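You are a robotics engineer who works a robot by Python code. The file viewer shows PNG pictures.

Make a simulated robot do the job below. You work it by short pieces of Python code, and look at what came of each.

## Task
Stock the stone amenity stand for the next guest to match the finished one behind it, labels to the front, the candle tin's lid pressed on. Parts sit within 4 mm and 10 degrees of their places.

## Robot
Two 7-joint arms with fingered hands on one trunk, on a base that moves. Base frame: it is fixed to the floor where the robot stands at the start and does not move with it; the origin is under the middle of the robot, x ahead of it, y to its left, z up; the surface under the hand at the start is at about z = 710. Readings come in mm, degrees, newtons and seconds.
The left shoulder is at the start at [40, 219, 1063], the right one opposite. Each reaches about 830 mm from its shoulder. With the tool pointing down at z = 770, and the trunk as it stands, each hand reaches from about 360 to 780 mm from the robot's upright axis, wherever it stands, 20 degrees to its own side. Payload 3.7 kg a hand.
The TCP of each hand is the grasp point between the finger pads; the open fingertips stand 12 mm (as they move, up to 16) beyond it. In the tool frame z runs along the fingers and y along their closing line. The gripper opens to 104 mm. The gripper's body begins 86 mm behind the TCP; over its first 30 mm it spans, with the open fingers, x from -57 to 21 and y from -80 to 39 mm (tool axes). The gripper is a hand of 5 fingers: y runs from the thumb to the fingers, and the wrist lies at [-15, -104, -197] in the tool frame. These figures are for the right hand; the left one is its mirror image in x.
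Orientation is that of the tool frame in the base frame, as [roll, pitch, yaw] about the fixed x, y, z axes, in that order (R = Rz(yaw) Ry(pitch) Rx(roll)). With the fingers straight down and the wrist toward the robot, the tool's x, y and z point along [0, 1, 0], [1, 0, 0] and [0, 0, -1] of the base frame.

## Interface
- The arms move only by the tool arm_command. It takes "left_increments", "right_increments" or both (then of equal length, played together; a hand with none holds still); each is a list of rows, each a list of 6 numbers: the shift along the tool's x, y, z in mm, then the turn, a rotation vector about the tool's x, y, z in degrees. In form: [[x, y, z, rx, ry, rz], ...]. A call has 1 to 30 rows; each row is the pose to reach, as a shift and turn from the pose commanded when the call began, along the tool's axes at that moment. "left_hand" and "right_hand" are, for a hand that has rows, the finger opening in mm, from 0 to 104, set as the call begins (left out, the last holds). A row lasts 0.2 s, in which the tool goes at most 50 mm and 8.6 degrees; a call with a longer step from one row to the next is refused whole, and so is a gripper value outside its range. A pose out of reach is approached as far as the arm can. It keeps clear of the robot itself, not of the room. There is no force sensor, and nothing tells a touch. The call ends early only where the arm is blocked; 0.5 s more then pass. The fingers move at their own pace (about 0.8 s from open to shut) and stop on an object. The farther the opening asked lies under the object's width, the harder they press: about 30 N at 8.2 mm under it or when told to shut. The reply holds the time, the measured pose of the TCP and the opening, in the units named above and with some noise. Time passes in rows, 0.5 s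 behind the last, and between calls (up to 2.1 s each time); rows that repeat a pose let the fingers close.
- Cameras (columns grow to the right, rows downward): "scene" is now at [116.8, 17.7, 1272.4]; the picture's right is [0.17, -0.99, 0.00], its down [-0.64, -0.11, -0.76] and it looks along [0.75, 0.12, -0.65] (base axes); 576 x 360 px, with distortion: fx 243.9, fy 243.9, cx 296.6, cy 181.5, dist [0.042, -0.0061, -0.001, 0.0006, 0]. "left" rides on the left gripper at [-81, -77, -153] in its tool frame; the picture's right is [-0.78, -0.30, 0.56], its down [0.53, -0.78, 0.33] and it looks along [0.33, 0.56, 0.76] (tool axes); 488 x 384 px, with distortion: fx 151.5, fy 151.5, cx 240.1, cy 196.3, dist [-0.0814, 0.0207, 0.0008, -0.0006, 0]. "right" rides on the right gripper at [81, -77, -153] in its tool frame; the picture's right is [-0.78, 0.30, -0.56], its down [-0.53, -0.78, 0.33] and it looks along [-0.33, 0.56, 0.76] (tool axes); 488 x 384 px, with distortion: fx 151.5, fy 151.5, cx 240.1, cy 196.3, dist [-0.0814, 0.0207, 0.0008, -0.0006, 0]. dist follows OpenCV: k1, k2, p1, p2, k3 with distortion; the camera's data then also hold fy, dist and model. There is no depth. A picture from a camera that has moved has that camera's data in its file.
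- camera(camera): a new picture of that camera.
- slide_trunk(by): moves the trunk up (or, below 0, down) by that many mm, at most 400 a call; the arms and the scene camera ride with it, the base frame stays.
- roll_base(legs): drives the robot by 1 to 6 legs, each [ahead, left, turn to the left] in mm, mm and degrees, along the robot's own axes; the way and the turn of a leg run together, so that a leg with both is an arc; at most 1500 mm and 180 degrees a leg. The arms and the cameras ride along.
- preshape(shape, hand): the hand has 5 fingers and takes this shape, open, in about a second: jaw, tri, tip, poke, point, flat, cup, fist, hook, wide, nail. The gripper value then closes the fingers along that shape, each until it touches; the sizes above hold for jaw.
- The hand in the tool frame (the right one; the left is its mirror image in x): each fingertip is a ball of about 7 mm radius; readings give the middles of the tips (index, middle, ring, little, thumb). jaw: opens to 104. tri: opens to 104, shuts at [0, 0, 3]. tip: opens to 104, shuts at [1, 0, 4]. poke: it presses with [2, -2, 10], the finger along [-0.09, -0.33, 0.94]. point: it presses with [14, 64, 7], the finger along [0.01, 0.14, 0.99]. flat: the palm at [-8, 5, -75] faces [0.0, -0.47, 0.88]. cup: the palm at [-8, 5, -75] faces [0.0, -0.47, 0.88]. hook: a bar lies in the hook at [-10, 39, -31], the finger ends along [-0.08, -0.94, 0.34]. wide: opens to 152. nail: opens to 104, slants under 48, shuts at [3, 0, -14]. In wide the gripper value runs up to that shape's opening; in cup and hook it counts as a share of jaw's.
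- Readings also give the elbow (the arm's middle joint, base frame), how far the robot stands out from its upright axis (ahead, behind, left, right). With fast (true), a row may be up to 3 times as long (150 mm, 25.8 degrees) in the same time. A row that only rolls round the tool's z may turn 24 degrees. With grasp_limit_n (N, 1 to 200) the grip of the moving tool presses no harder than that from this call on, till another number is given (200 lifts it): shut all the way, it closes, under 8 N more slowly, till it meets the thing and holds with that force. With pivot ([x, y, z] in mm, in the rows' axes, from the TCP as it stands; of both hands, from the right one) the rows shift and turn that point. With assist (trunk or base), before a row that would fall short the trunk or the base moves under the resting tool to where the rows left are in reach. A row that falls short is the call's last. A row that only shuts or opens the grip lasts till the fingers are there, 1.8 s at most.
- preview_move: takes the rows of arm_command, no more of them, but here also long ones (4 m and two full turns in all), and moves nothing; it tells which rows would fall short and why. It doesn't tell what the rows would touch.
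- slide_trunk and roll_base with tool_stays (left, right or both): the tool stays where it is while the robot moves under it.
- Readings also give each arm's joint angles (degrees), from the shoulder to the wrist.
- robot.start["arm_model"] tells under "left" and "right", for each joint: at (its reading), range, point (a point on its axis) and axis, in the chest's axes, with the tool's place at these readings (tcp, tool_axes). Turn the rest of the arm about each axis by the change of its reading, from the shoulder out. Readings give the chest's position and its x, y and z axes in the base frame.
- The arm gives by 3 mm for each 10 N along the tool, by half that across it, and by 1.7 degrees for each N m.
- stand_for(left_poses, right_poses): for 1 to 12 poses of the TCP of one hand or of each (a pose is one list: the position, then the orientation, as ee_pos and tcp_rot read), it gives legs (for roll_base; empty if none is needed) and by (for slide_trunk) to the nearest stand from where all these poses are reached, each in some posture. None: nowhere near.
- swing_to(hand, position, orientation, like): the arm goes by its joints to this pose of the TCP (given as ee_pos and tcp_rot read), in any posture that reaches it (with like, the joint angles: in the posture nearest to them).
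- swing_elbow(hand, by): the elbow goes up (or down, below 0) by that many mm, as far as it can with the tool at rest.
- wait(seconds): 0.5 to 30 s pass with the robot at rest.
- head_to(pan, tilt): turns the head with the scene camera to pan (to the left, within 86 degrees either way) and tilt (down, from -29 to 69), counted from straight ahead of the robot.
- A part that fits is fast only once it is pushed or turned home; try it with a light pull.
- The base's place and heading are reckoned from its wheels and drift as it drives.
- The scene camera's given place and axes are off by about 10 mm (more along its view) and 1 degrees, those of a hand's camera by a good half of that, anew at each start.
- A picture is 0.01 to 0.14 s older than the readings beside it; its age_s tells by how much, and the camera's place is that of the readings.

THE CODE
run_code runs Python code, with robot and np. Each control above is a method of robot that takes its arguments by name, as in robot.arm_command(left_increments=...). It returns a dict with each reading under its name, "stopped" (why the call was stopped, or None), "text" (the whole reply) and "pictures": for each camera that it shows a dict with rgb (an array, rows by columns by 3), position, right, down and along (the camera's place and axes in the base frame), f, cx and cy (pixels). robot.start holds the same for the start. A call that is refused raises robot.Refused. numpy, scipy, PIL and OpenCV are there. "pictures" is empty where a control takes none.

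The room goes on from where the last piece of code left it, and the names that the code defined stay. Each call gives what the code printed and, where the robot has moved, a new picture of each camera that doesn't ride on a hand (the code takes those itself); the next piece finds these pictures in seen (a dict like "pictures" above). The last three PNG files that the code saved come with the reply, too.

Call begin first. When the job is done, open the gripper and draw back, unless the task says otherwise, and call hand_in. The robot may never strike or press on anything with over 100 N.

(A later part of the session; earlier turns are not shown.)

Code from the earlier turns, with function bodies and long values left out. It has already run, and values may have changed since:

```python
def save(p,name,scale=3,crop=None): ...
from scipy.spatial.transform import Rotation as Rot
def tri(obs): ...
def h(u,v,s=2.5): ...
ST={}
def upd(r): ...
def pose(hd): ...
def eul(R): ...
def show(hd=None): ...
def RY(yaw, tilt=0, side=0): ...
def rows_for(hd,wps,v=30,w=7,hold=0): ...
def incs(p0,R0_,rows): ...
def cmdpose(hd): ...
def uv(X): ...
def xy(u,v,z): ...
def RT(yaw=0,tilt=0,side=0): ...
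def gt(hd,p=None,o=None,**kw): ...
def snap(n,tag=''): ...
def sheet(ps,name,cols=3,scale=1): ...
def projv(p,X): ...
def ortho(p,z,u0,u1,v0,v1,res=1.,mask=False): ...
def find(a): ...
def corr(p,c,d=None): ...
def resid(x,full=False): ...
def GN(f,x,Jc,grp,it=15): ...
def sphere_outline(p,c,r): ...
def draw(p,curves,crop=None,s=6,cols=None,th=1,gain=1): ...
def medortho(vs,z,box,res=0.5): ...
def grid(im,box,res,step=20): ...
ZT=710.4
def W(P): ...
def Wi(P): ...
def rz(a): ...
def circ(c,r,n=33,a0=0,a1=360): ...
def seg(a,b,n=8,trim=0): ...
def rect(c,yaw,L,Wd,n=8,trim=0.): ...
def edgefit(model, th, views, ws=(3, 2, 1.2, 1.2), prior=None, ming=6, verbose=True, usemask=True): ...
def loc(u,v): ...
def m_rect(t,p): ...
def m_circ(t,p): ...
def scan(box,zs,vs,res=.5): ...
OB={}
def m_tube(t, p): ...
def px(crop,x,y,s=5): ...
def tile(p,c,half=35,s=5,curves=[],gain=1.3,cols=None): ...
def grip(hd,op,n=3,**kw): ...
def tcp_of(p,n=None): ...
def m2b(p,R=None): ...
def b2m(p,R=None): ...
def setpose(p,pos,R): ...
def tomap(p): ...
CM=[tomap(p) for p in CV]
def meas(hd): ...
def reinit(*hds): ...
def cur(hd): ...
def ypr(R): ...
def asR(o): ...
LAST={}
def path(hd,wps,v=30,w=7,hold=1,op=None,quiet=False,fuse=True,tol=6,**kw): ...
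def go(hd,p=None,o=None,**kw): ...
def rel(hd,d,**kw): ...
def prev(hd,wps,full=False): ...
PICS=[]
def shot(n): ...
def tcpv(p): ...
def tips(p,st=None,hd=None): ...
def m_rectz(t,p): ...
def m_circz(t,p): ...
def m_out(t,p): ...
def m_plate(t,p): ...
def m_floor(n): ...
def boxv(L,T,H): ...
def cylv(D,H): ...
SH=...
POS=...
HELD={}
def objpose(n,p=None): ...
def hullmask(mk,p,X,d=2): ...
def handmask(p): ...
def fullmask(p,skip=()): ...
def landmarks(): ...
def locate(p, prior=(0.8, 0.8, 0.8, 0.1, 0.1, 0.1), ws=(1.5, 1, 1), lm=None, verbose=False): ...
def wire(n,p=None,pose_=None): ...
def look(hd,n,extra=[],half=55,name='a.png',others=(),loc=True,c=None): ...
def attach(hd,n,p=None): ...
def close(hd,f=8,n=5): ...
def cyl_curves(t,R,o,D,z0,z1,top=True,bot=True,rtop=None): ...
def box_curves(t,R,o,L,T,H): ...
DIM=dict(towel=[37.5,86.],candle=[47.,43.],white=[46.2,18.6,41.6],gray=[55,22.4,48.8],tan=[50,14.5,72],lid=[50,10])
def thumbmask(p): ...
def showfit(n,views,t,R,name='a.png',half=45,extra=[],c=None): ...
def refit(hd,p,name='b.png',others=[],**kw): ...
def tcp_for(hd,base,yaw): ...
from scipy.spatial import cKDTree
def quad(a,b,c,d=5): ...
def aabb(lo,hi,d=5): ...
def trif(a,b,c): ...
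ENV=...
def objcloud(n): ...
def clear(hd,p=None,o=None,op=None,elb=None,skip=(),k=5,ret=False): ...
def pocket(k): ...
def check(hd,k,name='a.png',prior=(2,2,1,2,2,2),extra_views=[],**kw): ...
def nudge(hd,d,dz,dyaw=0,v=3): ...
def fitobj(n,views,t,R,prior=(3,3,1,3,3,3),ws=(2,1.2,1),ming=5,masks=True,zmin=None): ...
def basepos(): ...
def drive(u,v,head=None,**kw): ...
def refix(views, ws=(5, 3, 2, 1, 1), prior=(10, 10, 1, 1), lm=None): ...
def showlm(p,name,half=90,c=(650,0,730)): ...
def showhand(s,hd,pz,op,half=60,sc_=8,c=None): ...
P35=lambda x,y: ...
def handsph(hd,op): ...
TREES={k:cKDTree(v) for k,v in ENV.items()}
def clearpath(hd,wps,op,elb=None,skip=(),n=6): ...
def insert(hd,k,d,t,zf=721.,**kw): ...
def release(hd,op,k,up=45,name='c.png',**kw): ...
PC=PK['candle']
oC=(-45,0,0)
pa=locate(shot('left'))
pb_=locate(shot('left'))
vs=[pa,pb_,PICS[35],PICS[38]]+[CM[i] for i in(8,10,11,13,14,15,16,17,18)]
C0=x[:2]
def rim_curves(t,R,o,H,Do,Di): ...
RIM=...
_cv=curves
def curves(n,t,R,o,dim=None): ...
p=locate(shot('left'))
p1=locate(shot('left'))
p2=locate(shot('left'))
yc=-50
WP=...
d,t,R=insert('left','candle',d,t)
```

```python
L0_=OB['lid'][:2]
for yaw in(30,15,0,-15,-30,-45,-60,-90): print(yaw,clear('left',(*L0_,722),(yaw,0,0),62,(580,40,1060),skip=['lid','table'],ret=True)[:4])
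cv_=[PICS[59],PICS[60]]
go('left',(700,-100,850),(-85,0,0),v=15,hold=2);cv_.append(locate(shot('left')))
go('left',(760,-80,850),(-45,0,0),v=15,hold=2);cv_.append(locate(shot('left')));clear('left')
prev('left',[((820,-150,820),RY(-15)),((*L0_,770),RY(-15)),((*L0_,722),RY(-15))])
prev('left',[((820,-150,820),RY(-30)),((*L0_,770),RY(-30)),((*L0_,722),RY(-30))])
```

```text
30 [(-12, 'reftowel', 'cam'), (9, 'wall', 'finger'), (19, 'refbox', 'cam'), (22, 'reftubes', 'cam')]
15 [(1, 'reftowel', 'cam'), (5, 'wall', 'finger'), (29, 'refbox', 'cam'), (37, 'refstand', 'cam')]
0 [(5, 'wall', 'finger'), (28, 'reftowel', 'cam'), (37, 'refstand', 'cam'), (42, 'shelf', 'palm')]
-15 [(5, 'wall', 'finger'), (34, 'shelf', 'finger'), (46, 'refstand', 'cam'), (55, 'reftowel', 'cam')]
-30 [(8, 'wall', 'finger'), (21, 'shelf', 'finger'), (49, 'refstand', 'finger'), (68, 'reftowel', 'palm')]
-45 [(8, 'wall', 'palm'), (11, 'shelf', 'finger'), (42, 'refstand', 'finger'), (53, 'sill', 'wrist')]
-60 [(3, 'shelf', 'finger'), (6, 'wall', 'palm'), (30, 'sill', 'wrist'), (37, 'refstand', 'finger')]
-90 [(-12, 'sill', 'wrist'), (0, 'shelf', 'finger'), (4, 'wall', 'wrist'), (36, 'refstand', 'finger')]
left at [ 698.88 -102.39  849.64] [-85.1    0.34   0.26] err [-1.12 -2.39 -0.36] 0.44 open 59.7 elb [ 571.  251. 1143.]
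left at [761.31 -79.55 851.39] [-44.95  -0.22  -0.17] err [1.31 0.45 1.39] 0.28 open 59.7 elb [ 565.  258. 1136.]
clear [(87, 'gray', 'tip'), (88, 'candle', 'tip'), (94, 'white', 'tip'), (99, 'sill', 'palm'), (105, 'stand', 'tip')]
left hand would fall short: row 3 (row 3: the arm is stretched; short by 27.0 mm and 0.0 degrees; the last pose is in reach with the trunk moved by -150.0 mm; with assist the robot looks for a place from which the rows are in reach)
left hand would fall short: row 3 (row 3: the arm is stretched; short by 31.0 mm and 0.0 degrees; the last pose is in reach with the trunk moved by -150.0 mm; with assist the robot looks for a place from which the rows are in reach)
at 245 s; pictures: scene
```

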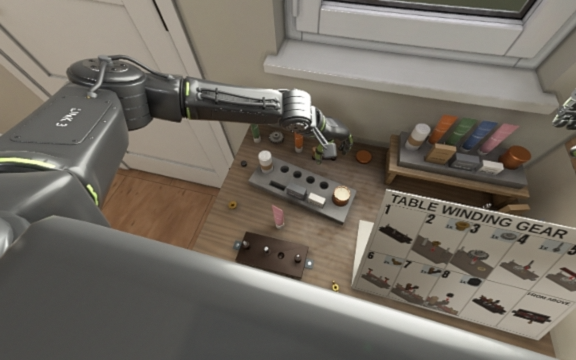

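```python
r=upd(robot.slide_trunk(by=-130,tool_stays='both'));upd(robot.wait(seconds=.5));reinit();show();clear('right');clear('left')
ENV['wall']=quad((950,400,700),(975,-900,700),(950,400,1400),8);TREES['wall']=cKDTree(ENV['wall'])
oL=(-35,0,0)
prev('left',[((820,-150,820),RY(-35)),((*L0_,770),RY(-35)),((*L0_,720),RY(-35))])
clearpath('left',[cur('left'),((820,-150,820),oL),((*L0_,770),oL),((*L0_,722),oL)],62,(580,40,1000),skip=['table','lid'])
go('left',(820,-150,820),oL,v=15,hold=2,op=64);cv_.append(locate(shot('left')));clear('left')
go('left',(L0_[0]-8,L0_[1],770),oL,v=10,hold=2);pl1=locate(shot('left'),verbose=True);clear('left');save(pl1,'b.png',3)
sheet([tile(q,(695,-133,765),40,6) for q in cv_+[pl1]]+[tile(q,(*L0_,716),40,6,[circ([*L0_,z],25) for z in(ZT,720.5)]) for q in [cv_[-2],cv_[-1],pl1,PICS[42],PICS[43],PICS[40]]],'a.png',4)
```

```text
left [737.3, 203.9, 851.3] [-179.8, 0.2, 66.3] open 59.7 J [86.1, 34.7, -93.5, 103.5, 67.7, -52.1, 30.8] elb [435.4, 463.4, 1077.0]
right [767.3, -128.6, 1128.1] [-179.8, -0.3, 111.1] open 36.3 J [133.9, 68.1, -92.6, 116.1, -86.1, 92.4, -131.5] elb [596.6, -430.4, 1188.2]
t 248.0 base [286.2, -6.9, 21.3] trunk [-332.0, 139.0]
clear [(144, 'sign', 'tip'), (189, 'dish', 'forearm'), (228, 'wall', 'finger'), (245, 'counter', 'forearm'), (253, 'reftubes', 'finger')]
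clear [(87, 'gray', 'tip'), (88, 'candle', 'tip'), (94, 'white', 'tip'), (99, 'sill', 'palm'), (105, 'stand', 'tip')]
every row is in reach
[(16, 'wall', 'palm', (884, -182, 750)), (17, 'shelf', 'finger', (884, -182, 770)), (36, 'refstand', 'finger', (884, -182, 770)), (51, 'sill', 'flange', (884, -182, 770)), (60, 'reftowel', 'finger', (871, -176, 780))]
left at [ 819.16 -149.92  821.12] [-35.13   0.     0.14] err [-0.84  0.08  1.12] 0.19 open 62.8 elb [ 607.  181. 1053.]
clear [(60, 'shelf', 'finger'), (62, 'sill', 'palm'), (70, 'sign', 'cam'), (72, 'refstand', 'finger'), (74, 'candle', 'tip')]
left at [ 875.75 -183.68  770.81] [-34.73   0.21  -0.08] err [-0.29 -0.82  0.81] 0.35 open 62.8 elb [ 611.  111. 1024.]
[-0.84 -0.28  0.04 -0.01  0.02  0.02] n 17 med 0.07
clear [(17, 'shelf', 'finger'), (25, 'wall', 'palm'), (36, 'refstand', 'finger'), (39, 'lid', 'tip'), (49, 'table', 'tip')]
at 253 s; pictures: scene, b.png, a.png
```

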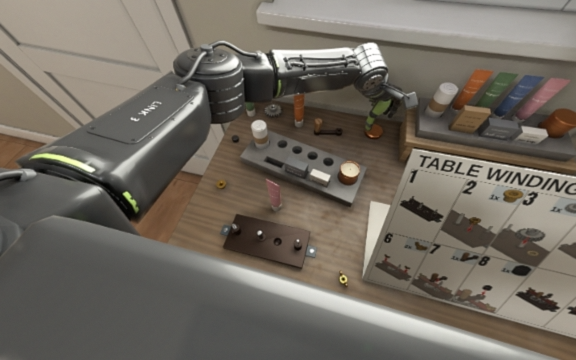

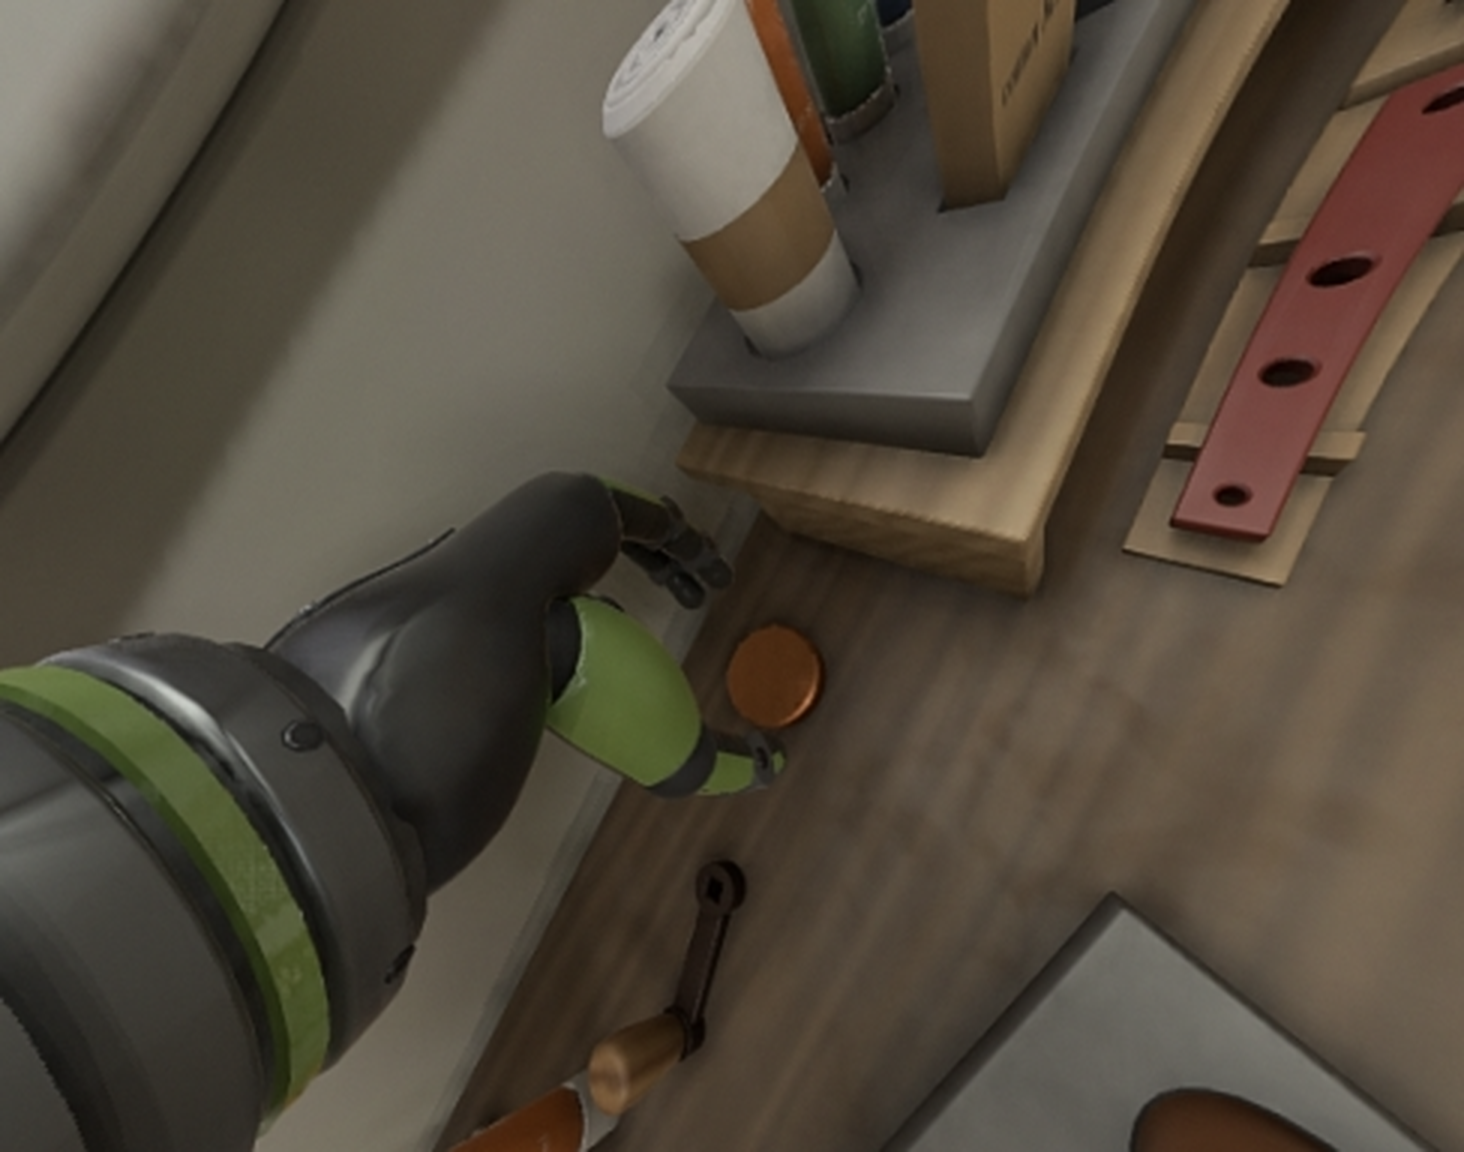

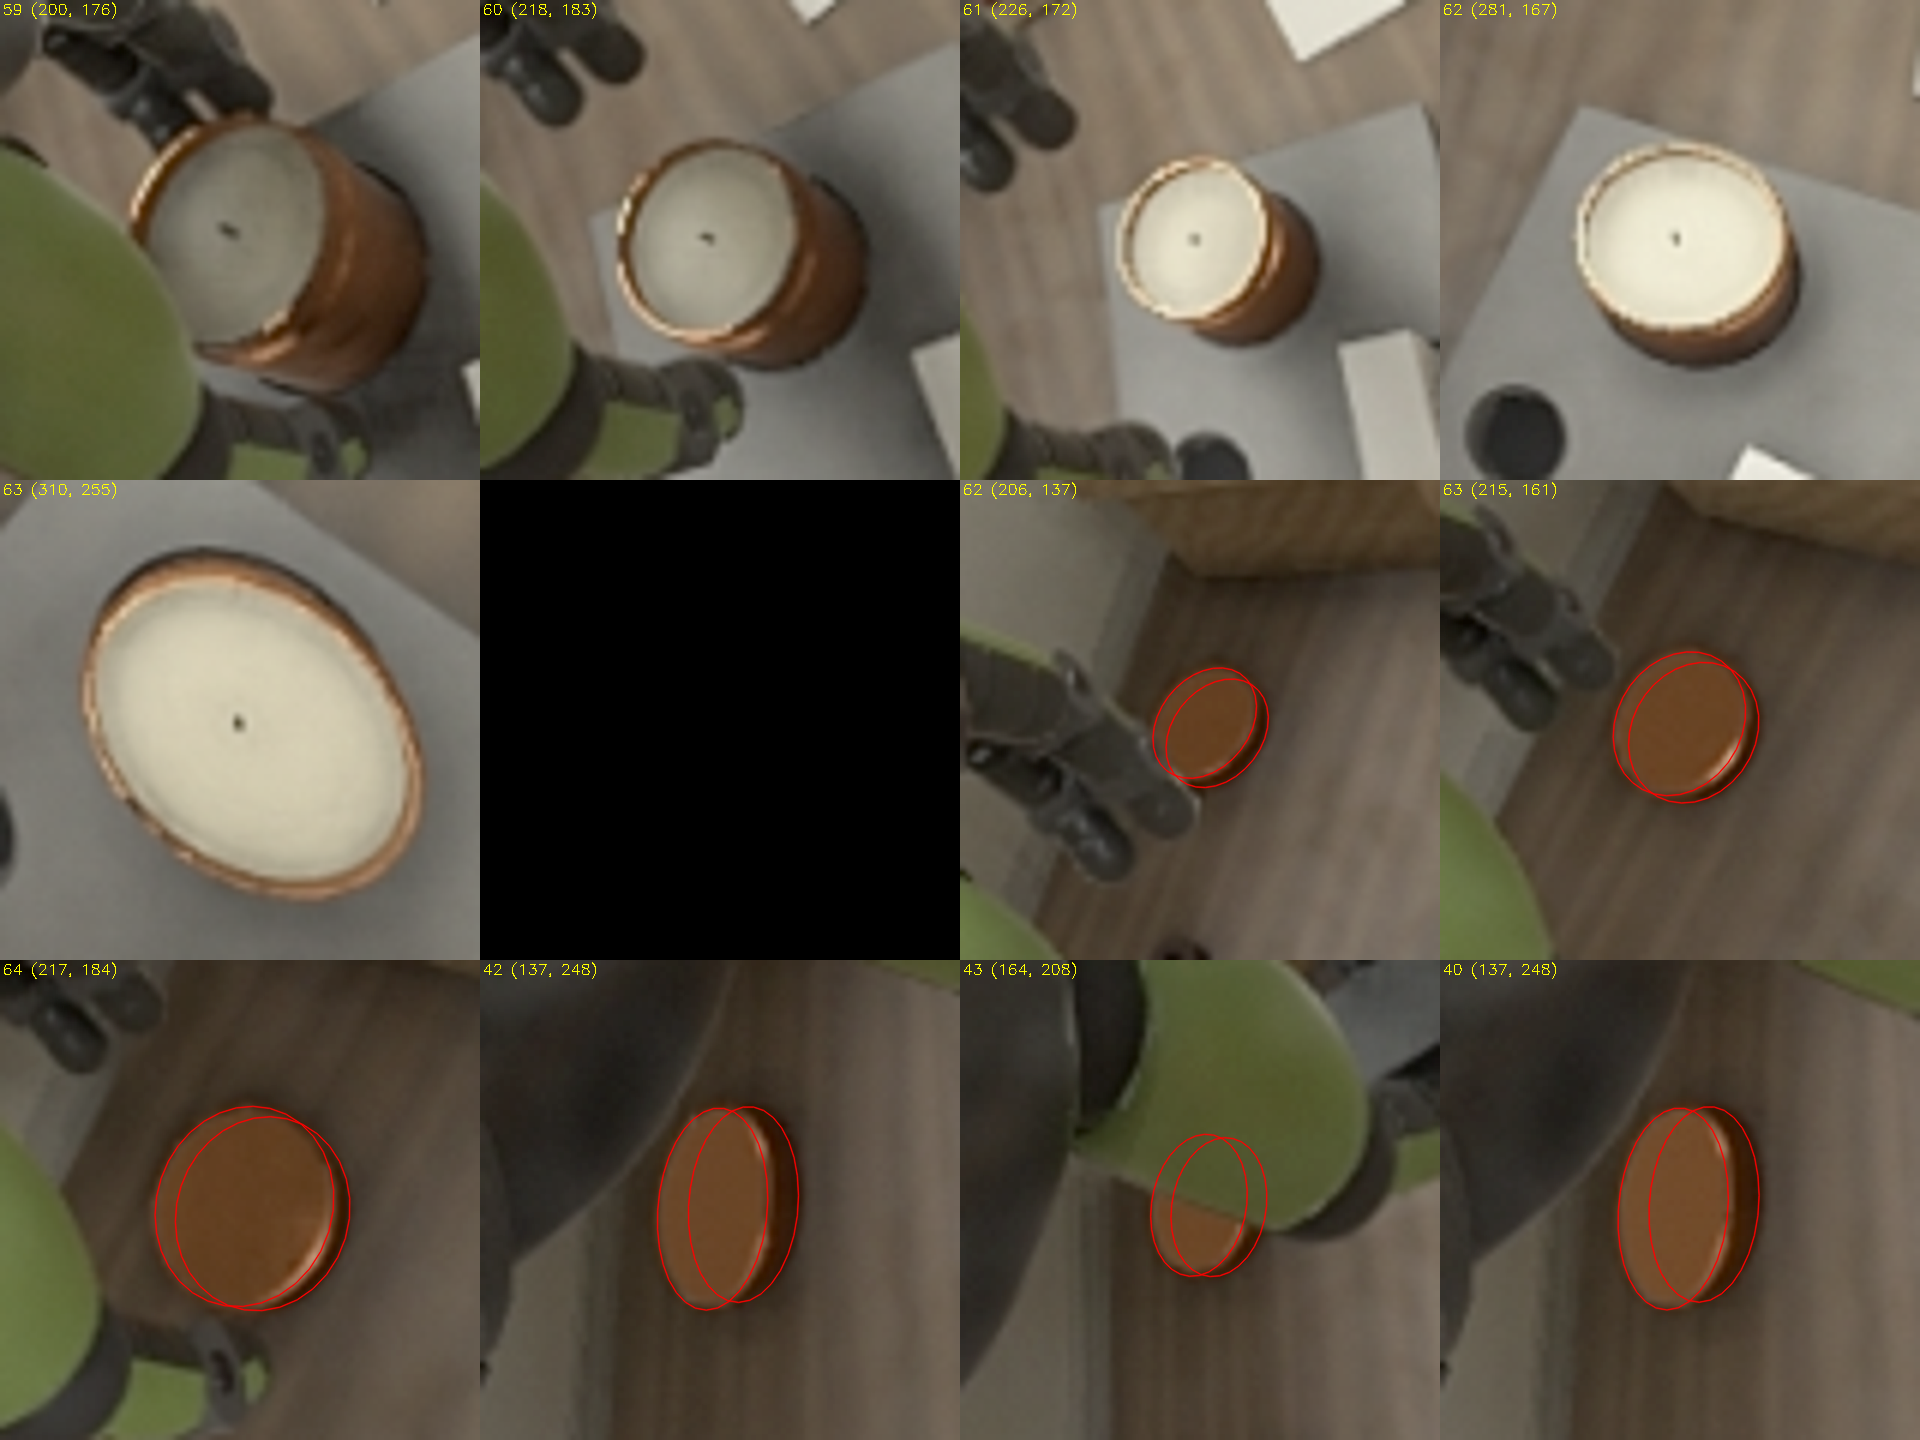

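```python
wk=tri([(PICS[59],px((200,176),229,231,6)),(PICS[60],px((218,183),228,237,6)),(PICS[61],px((226,172),235,239,6)),(PICS[62],px((281,167),236,238,6)),(PICS[63],px((310,255),238,243,6))]);print('wick raw',wk)
wk=tri([(cv_[0],px((200,176),229,231,6)),(cv_[1],px((218,183),228,237,6)),(cv_[2],px((226,172),235,239,6)),(cv_[3],px((281,167),236,238,6)),(cv_[4],px((310,255),238,243,6))]);print('wick',wk,PC)
lv=[cv_[-1],pl1,PICS[42],PICS[40],CM[18],CM[8],CM[19]]
for p in lv[:4]: p['mask']=thumbmask(p)
x=edgefit(lambda x,p:cyl_curves(np.array([x[0],x[1],ZT]),np.eye(3),p['position'],x[2],0,x[3]),[*L0_,50,10],lv,(1.5,1,1),ming=3);DIM['lid']=list(x[2:]);L0_=x[:2];POS['lid']=(np.array([*L0_,ZT]),np.eye(3))
go('left',(*L0_,745),oL,v=8,hold=2)
go('left',(*L0_,728),oL,v=5,hold=2);clear('left')
p=shot('left');t,R=fitobj('lid',[p],*POS['lid'],prior=(2,2,1,.1,.1,.1),ming=3);a,A=tcpv(p);print('tcp',a,'lid',t,'in tool',A.T@(t-a),ST['left_fingertips'])
showfit('lid',[p,shot('scene')],t,R,'a.png',extra=[sphere_outline(p,k,7) for k in tips(p)])
```

```text
wick raw (array([ 695.62, -133.88,  769.98]), [0.6, 0.5, 0.4, 0.6, 0.0])
wick (array([ 695.87, -133.72,  770.  ]), [0.9, 0.6, 0.5, 0.5, 0.3]) [ 696.23 -133.69   50.82]
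[ 883.11 -182.72   48.88   11.28] n 324 med 0.17
left at [ 884.52 -183.63  744.98] [-34.77   0.22  -0.16] err [ 1.4  -0.91 -0.02] 0.36 open 62.8 elb [ 606.   99. 1008.]
left at [ 884.27 -181.69  727.09] [-34.75   0.3   -0.09] err [ 1.16  1.03 -0.91] 0.4 open 62.8 elb [ 604.   97. 1002.]
clear [(7, 'lid', 'tip'), (7, 'table', 'tip'), (17, 'shelf', 'finger'), (17, 'wall', 'palm'), (45, 'refstand', 'finger')]
[-0.94 -0.27  0.35 -0.   -0.    0.  ] n 36 med 0.092
tcp [ 884.27 -181.69  727.09] lid [ 882.18 -183.    710.75] in tool [-2.24 -1.06 16.34] [[-7.4, 39.1, 4.3], [6.8, 38.8, 3.6], [25.4, -7.6, -55.5], [36.1, -7.0, -63.0], [0.1, -39.5, 3.4]]
at 255 s; pictures: scene, a.png
```

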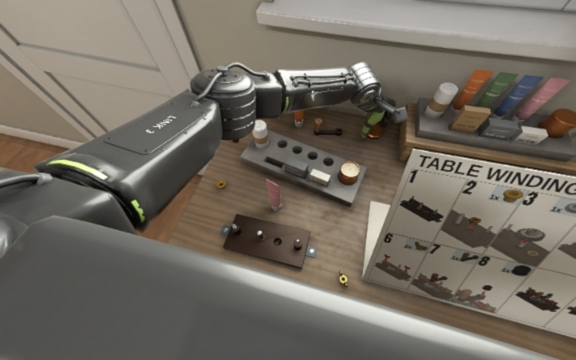

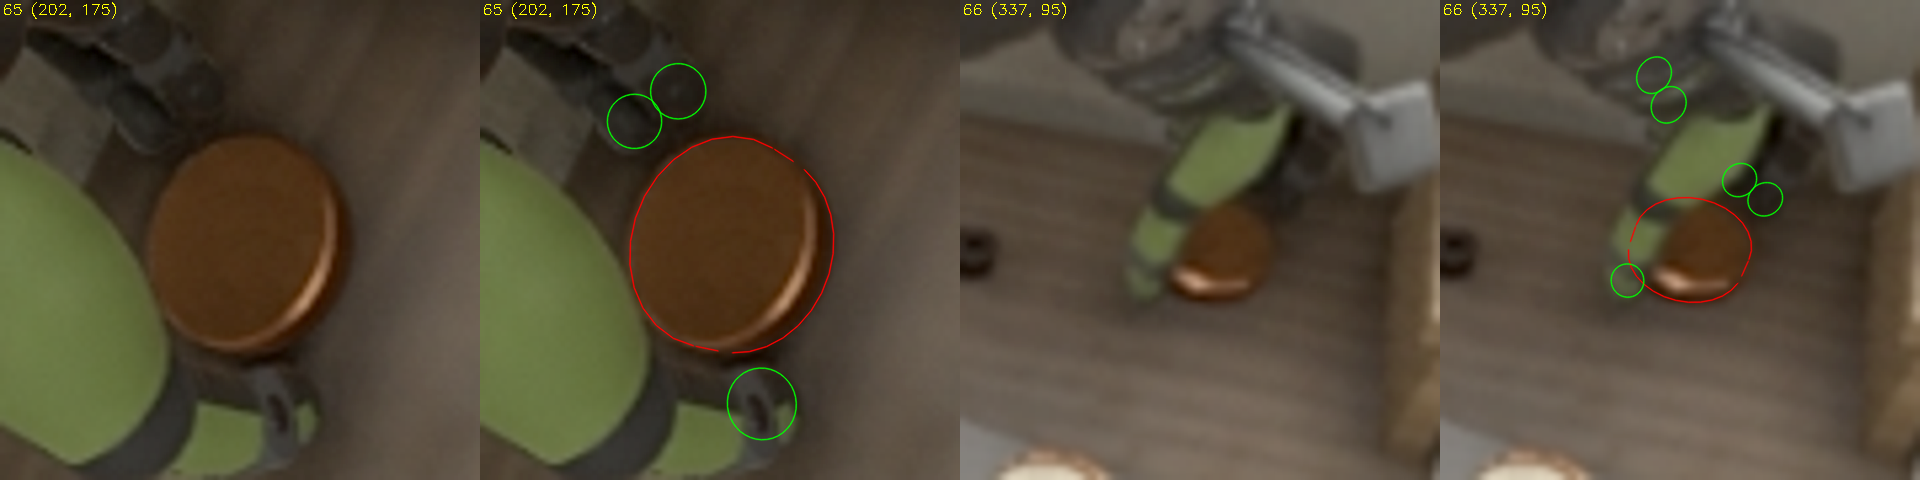

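```python
dd=A@np.array([-2.0,-.5,0]);nudge('left',dd,-4.5,v=2)
nudge('left',(0,0),-2.5,v=1.5);print(ST['left_fingertips'])
p=shot('left');t,R=fitobj('lid',[p],*POS['lid'],prior=(2,2,1,.1,.1,.1),ming=3);a,A=tcpv(p);print('tcp',a,'lid',t,'in tool',A.T@(t-a));POS['lid']=(t,R)
close('left',10)
p1=shot('left');attach('left','lid',p1);refit('left',p1,prior=(2,2,1,2,2,.1),ming=3)
rel('left',(-2,2,11),v=3,fuse=False)
p2=shot('left');t,R=refit('left',p2,prior=(2,2,1,3,3,.1),ming=3);print(ST['left_opening'],ST['left_fingertips'])
showfit('lid',[p2,shot('scene')],t,R,'a.png',extra=[sphere_outline(p2,k,7) for k in tips(p2)])
```

```text
left at [ 882.94 -182.55  723.52] [-35.28   0.22  -0.08] err [1.09 1.27 0.24] 0.38 open 62.8 elb [602.  90. 997.]
left at [ 883.73 -182.59  721.06] [-35.27   0.23  -0.03] err [1.88 1.23 0.28] 0.37 open 62.9 elb [601.  90. 997.]
[[-7.4, 39.1, 4.3], [6.8, 38.8, 3.6], [25.4, -7.6, -55.5], [36.1, -7.0, -63.0], [0.1, -39.5, 3.4]]
[-1.46  0.36  2.52 -0.   -0.01 -0.  ] n 36 med 0.129
tcp [ 883.73 -182.59  721.06] lid [ 881.65 -182.36  712.92] in tool [-1.01 -1.86  8.13]
open 44.6 [[-8.7, 26.5, 4.3], [9.3, 27.6, 3.8], [-0.3, -32.3, 3.0]]
[-1.83  1.98 -0.31 -0.11 -0.05  0.  ] n 34 med 0.091
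obj base [ 879.83 -180.4   712.61] tilt/yaw [-0.11 -0.06  0.  ] in tool [-0.49 -4.07  8.64]
left at [ 880.76 -182.94  731.19] [-35.37   0.24  -0.05] err [ 0.9  -1.12 -0.58] 0.46 open 43.9 elb [ 609.   95. 1002.]
[-0.02 -0.21  0.01  0.6  -1.03  0.  ] n 35 med 0.057
obj base [ 877.31 -181.13  722.54] tilt/yaw [ 0.42 -1.15 -0.1 ] in tool [-0.51 -3.89  8.64]
43.9 [[-8.7, 26.5, 4.3], [9.3, 27.6, 3.8], [24.3, -4.8, -65.1], [36.0, -5.4, -70.2], [-0.3, -32.3, 3.0]]
at 260 s; pictures: scene, a.png
```

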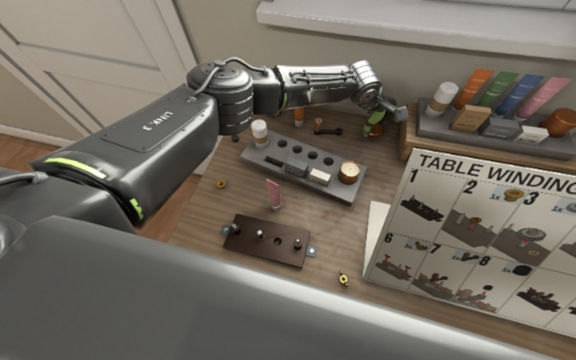

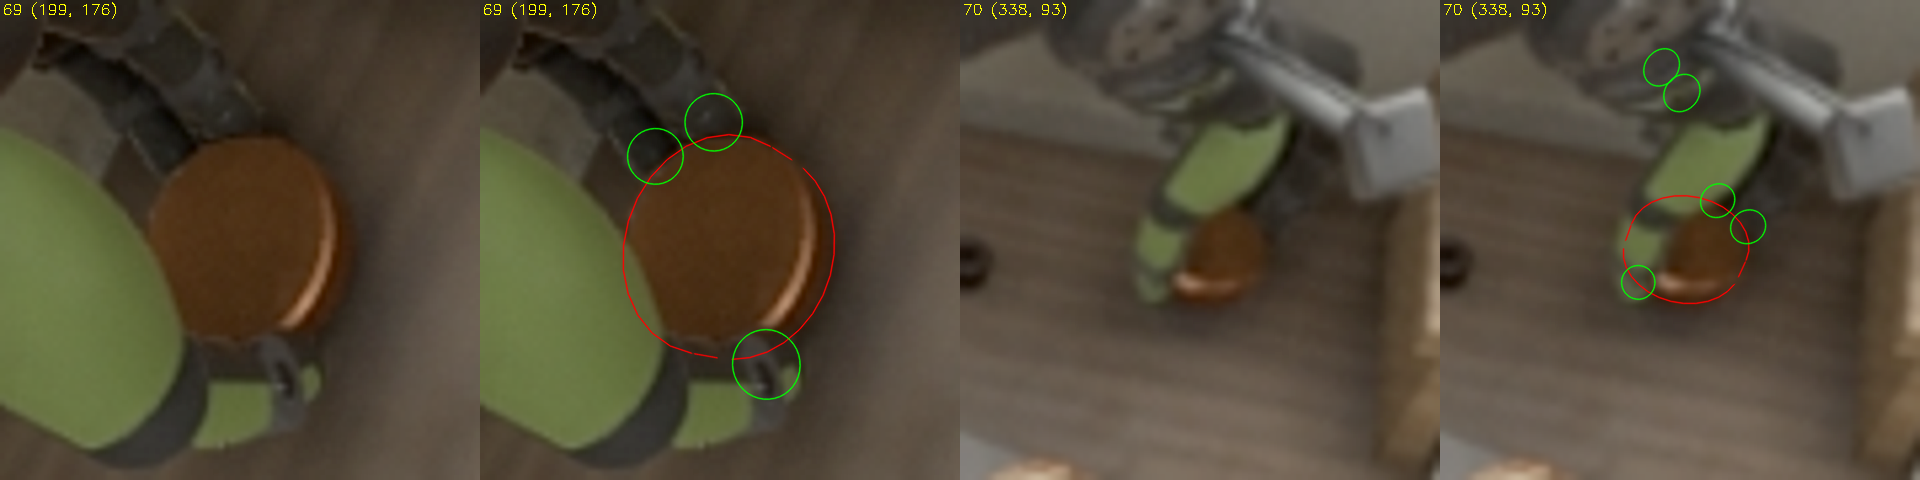

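```python
a,A=cur('left');HELD['left']=('lid',np.array([.2,-2.4,10.3]),A.T@np.eye(3))
CC=np.array([695.8,-133.8]);POS['candle']=(np.array([*CC,720.5]),np.eye(3))
WP=[cur('left'),((865,-170,760),None),((810,-145,810),None)];WP=[(p,A if o is None else o) for p,o in WP]+[tcp_for('left',(*CC,805),-55),tcp_for('left',(*CC,764),-55)]
print(ypr(WP[-1][1]));clearpath('left',WP,46,(580,200,1020),skip=['table','candle'])
prev('left',[(a,asR(b)) for a,b in WP[1:]])
path('left',WP[1:4],v=12,w=5,hold=2)
go('left',*tcp_for('left',(*CC,785),-55),v=6,hold=2)
upd(robot.head_to(pan=0,tilt=50))
p=locate(shot('left'),verbose=True);s=locate(shot('scene'),prior=(3,3,3,.3,.3,.3),verbose=True)
t0,R0_=objpose('lid',p);print(t0)
t,R=fitobj('lid',[p,s],t0,R0_,prior=(2,2,1.5,1,1,.1),ming=3);print(t,t[:2]-CC)
ex=[circ([*CC,772.5],23.3)]
showfit('lid',[p,s],t,R,'a.png',extra=ex)
```

```text
[-89.94   0.07  -0.02]
[(21, 'shelf', 'finger', (879, -181, 731)), (21, 'wall', 'palm', (879, -181, 731)), (22, 'white', 'tip', (695, -136, 774)), (28, 'stand', 'tip', (695, -136, 774)), (46, 'refstand', 'finger', (879, -181, 731))]
every row is in reach
left at [ 696.31 -135.78  816.05] [-89.92  -0.16  -0.02] err [0.7  0.41 0.75] 0.24 open 43.2 elb [ 588.  234. 1048.]
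left at [ 694.26 -136.41  793.76] [-89.91  -0.23   0.01] err [-1.35 -0.23 -1.54] 0.31 open 42.9 elb [ 586.  232. 1036.]
[-0.86  0.36  1.58 -0.04  0.32 -0.28] n 136 med 0.164
[ 1.92 -3.63  1.63  0.19  0.2   0.11] n 248 med 0.115
[ 696.63 -133.98  782.43]
[-0.41 -0.33 -1.49 -0.32 -1.14 -0.  ] n 82 med 0.159
[ 696.39 -134.35  780.94] [ 0.59 -0.55]
at 268 s; pictures: scene, a.png
```

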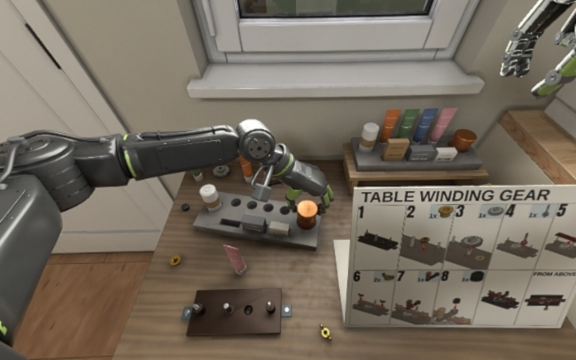

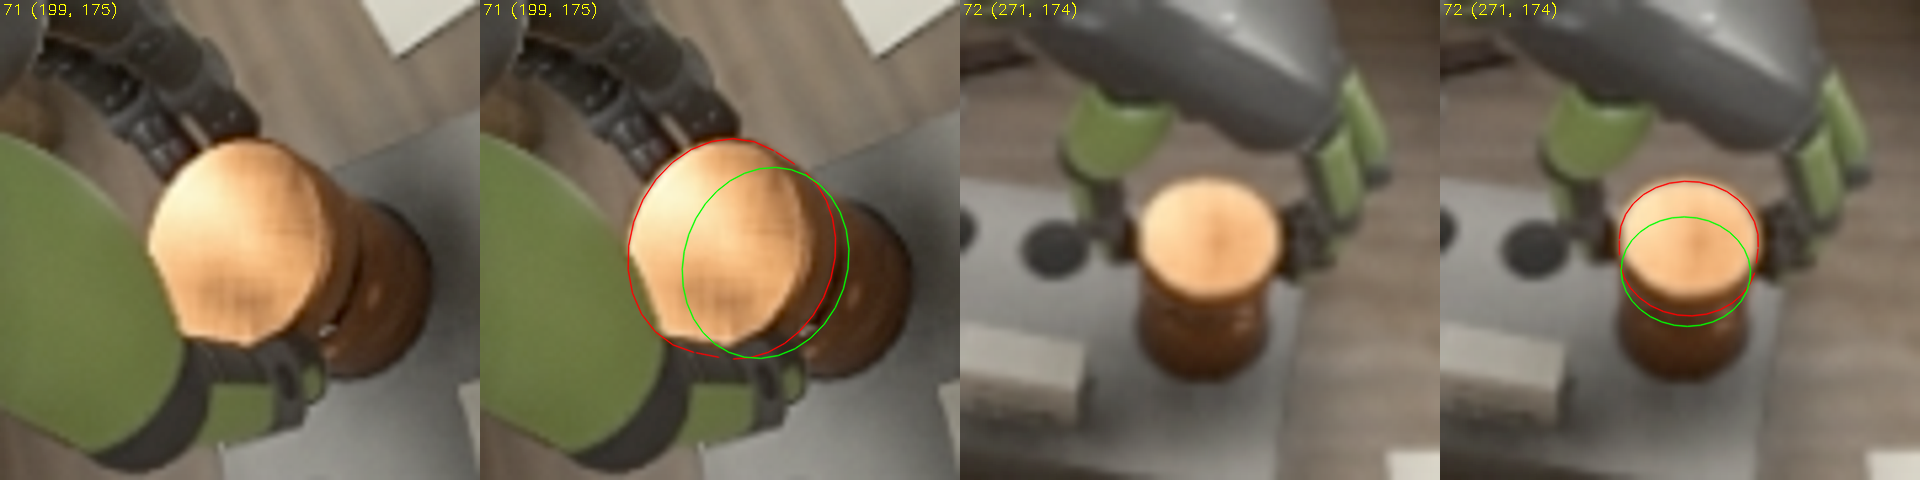

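```python
def m_foot(t,p): 
    c=np.array([t[0],t[1],t[2]]);return [seg(c+rz(t[3])@[-5,0,0],c+rz(t[3])@[-150,0,0],20),seg(c+rz(t[3])@[0,-5,0],c+rz(t[3])@[0,-75,0],10)]
FOOT=edgefit(m_foot,[655,-202,712,1],[CM[i] for i in(5,6,8,9,10,13,14,15,16,17,18)],(2,1,1))
LM=landmarks()+m_foot(FOOT,0)
def lidcheck(name):
    p=locate(shot('left'),verbose=True);s=locate(shot('scene'),prior=(3,3,3,.3,.3,.3))
    t0,R0_=objpose('lid',p)
    t,R=fitobj('lid',[p,s],t0,R0_,prior=(2,2,1,1,1,.1),ming=3);print('kin',t0,'fit',t,'to tin',CC-t[:2],'tilt',Rot.from_matrix(R).as_euler('xyz',degrees=True)[:2])
    showfit('lid',[p,s],t,R,name,extra=ex);return t0,t
t0,t=lidcheck('a.png')
nudge('left',(CC-t[:2])*.7,-6,v=2)
t0,t=lidcheck('b.png')
```

```text
[ 655.44 -202.45  712.9     1.11] n 304 med 0.089
[-1.56  0.15 -0.34 -0.01 -0.07 -0.17] n 165 med 0.152
[-0.38 -0.36 -1.57 -0.27 -1.66 -0.  ] n 84 med 0.151
kin [ 696.08 -133.98  783.87] fit [ 695.94 -134.38  782.31] to tin [-0.14  0.58] tilt [ 1.32 -0.95]
left at [ 696.36 -134.67  788.4 ] [-89.89  -0.17  -0.  ] err [ 1.19  1.17 -0.52] 0.18 open 42.3 elb [ 586.  235. 1034.]
[-0.99  1.19 -0.95 -0.03 -0.05 -0.07] n 163 med 0.186
[-0.38 -0.44 -1.23  0.29 -1.12 -0.  ] n 79 med 0.143
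kin [ 697.52 -133.26  778.96] fit [ 697.3  -133.65  777.73] to tin [-1.5  -0.15] tilt [ 1.22 -0.16]
at 269 s; pictures: scene, a.png, b.png
```

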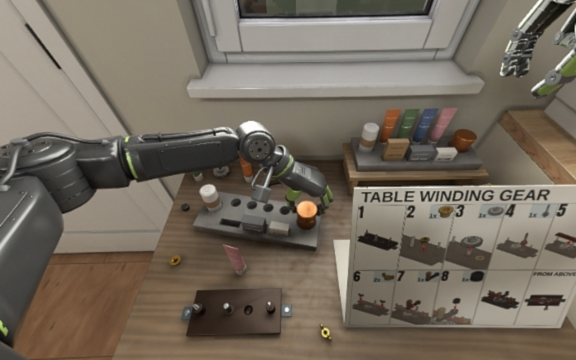

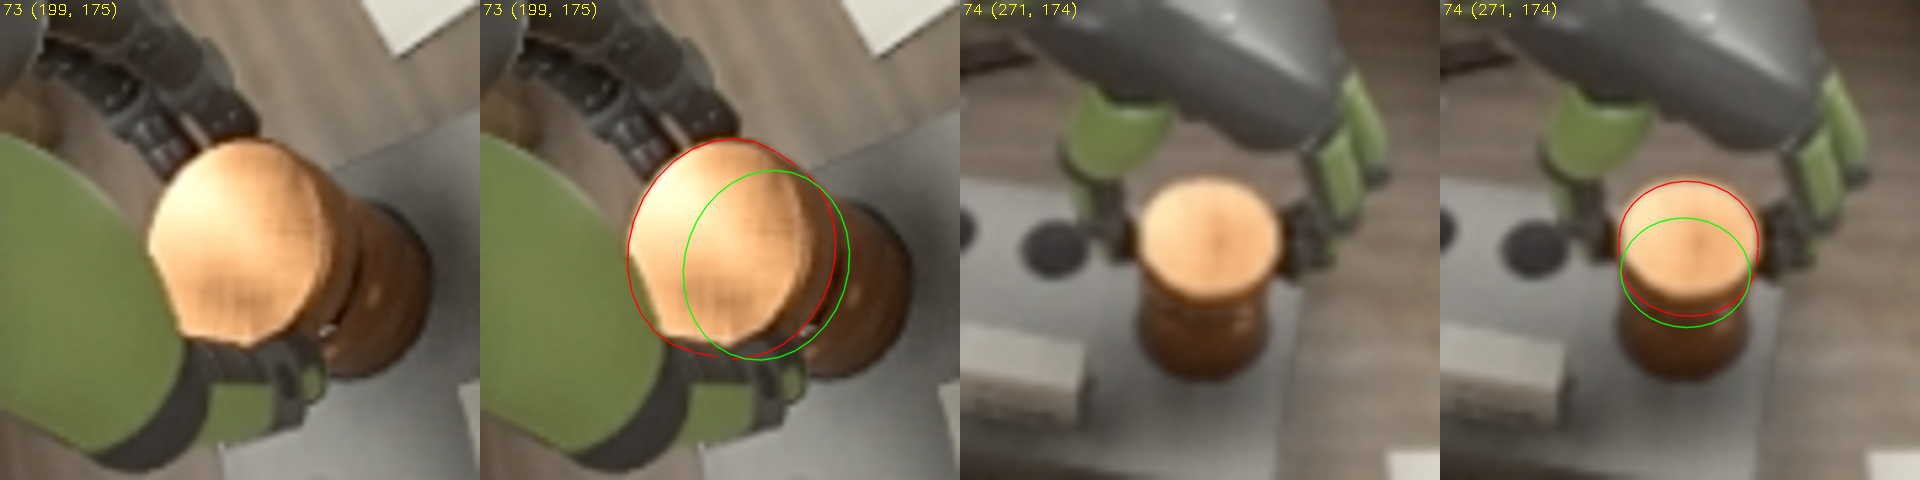

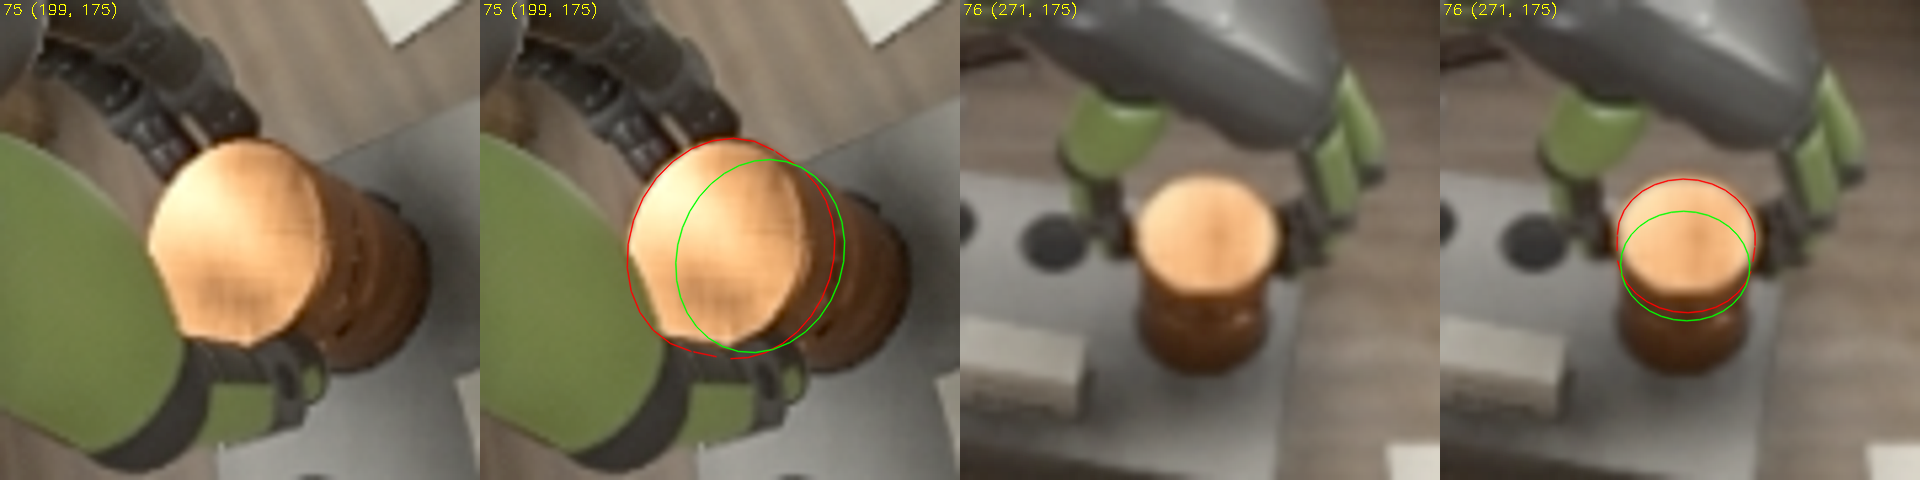

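```python
nudge('left',(-1,0),-3,v=1.5)
t0,t=lidcheck('a.png')
if np.linalg.norm(CC-t[:2])<1.2:
    nudge('left',(CC-t[:2])*.5,-4.5,v=1.5)
    t0,t=lidcheck('b.png')
```

```text
left at [ 694.5  -134.84  785.22] [-89.9   -0.11   0.03] err [ 0.33  1.   -0.7 ] 0.12 open 42.3 elb [ 585.  232. 1029.]
[-0.89  1.02 -0.87 -0.12 -0.03 -0.12] n 159 med 0.156
[-0.48 -0.25 -0.92  0.12 -0.56 -0.  ] n 77 med 0.157
kin [ 695.68 -132.95  775.6 ] fit [ 695.29 -133.18  774.68] to tin [ 0.51 -0.62] tilt [0.72 0.02]
left at [ 695.6  -136.17  780.98] [-89.93  -0.15  -0.  ] err [ 1.17 -0.02 -0.44] 0.15 open 42.3 elb [ 584.  229. 1027.]
[-0.53 -0.11 -0.89 -0.04 -0.07 -0.06] n 156 med 0.157
[ 1.88 -0.45 -3.2  -3.92 -0.52  0.  ] n 73 med 0.153
kin [ 696.2  -133.43  771.42] fit [ 698.16 -134.45  768.23] to tin [-2.36  0.65] tilt [-1.72 -3.25]
at 272 s; pictures: scene, a.png, b.png
```

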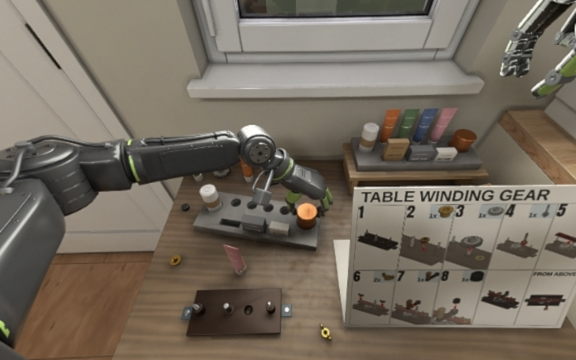

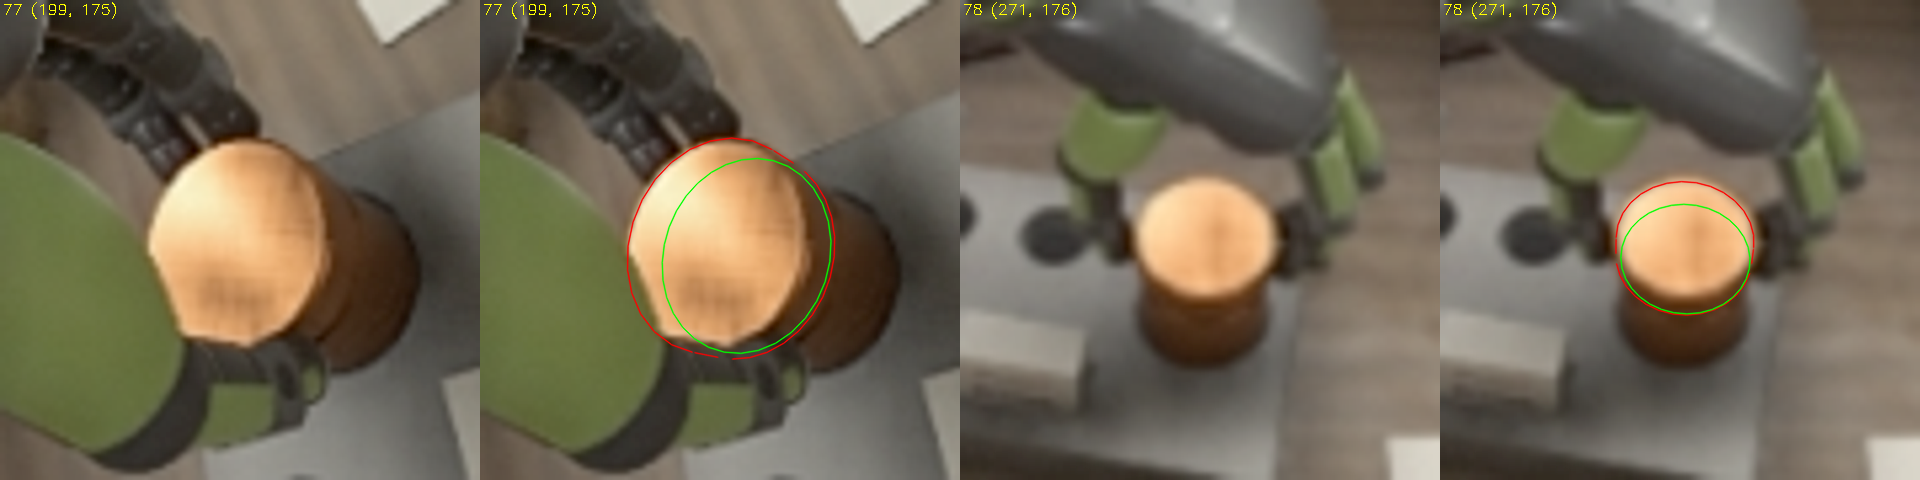

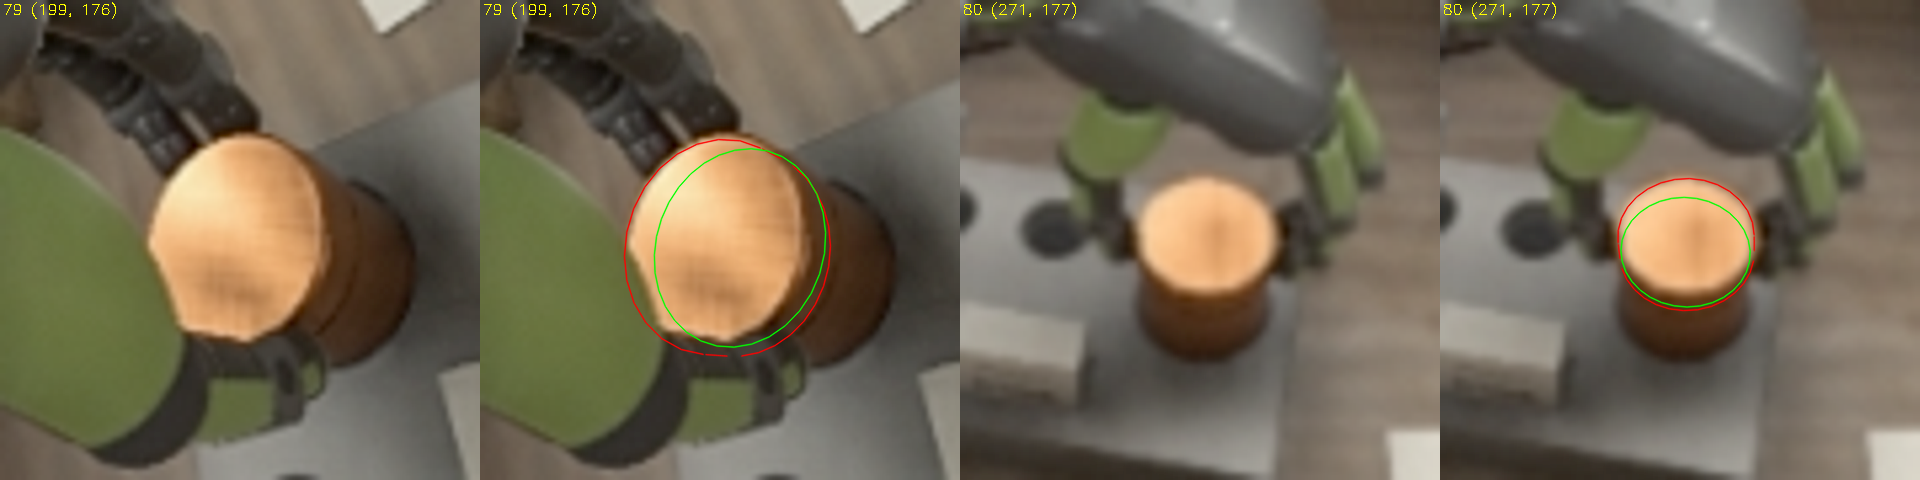

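```python
ims=[]
for i in range(4):
    nudge('left',(0,0),-3,v=1.5);p=shot('left');s=shot('scene')
    ims+=[draw(p,[],(199,176,289,266),5,gain=1.5),tile(s,(*CC,765),25,9,[],1.5)]
    if LAST['e'][2]>3: break
sheet(ims[0::2]+ims[1::2],'a.png',len(ims)//2)
```

```text
left at [ 695.5  -136.37  777.95] [-89.85  -0.2    0.02] err [ 1.07 -0.22 -0.47] 0.21 open 42.3 elb [ 583.  232. 1024.]
left at [ 696.12 -136.89  775.77] [-89.88  -0.14   0.1 ] err [ 1.69 -0.74  0.35] 0.19 open 42.6 elb [ 582.  228. 1025.]
left at [ 694.8  -136.26  775.17] [-89.88   0.05   0.07] err [ 0.37 -0.12  2.75] 0.11 open 42.9 elb [ 583.  232. 1023.]
left at [ 694.87 -136.99  772.9 ] [-89.93   0.1    0.14] err [ 0.44 -0.84  3.49] 0.18 open 42.9 elb [ 583.  232. 1020.]
at 275 s; pictures: scene, a.png
```

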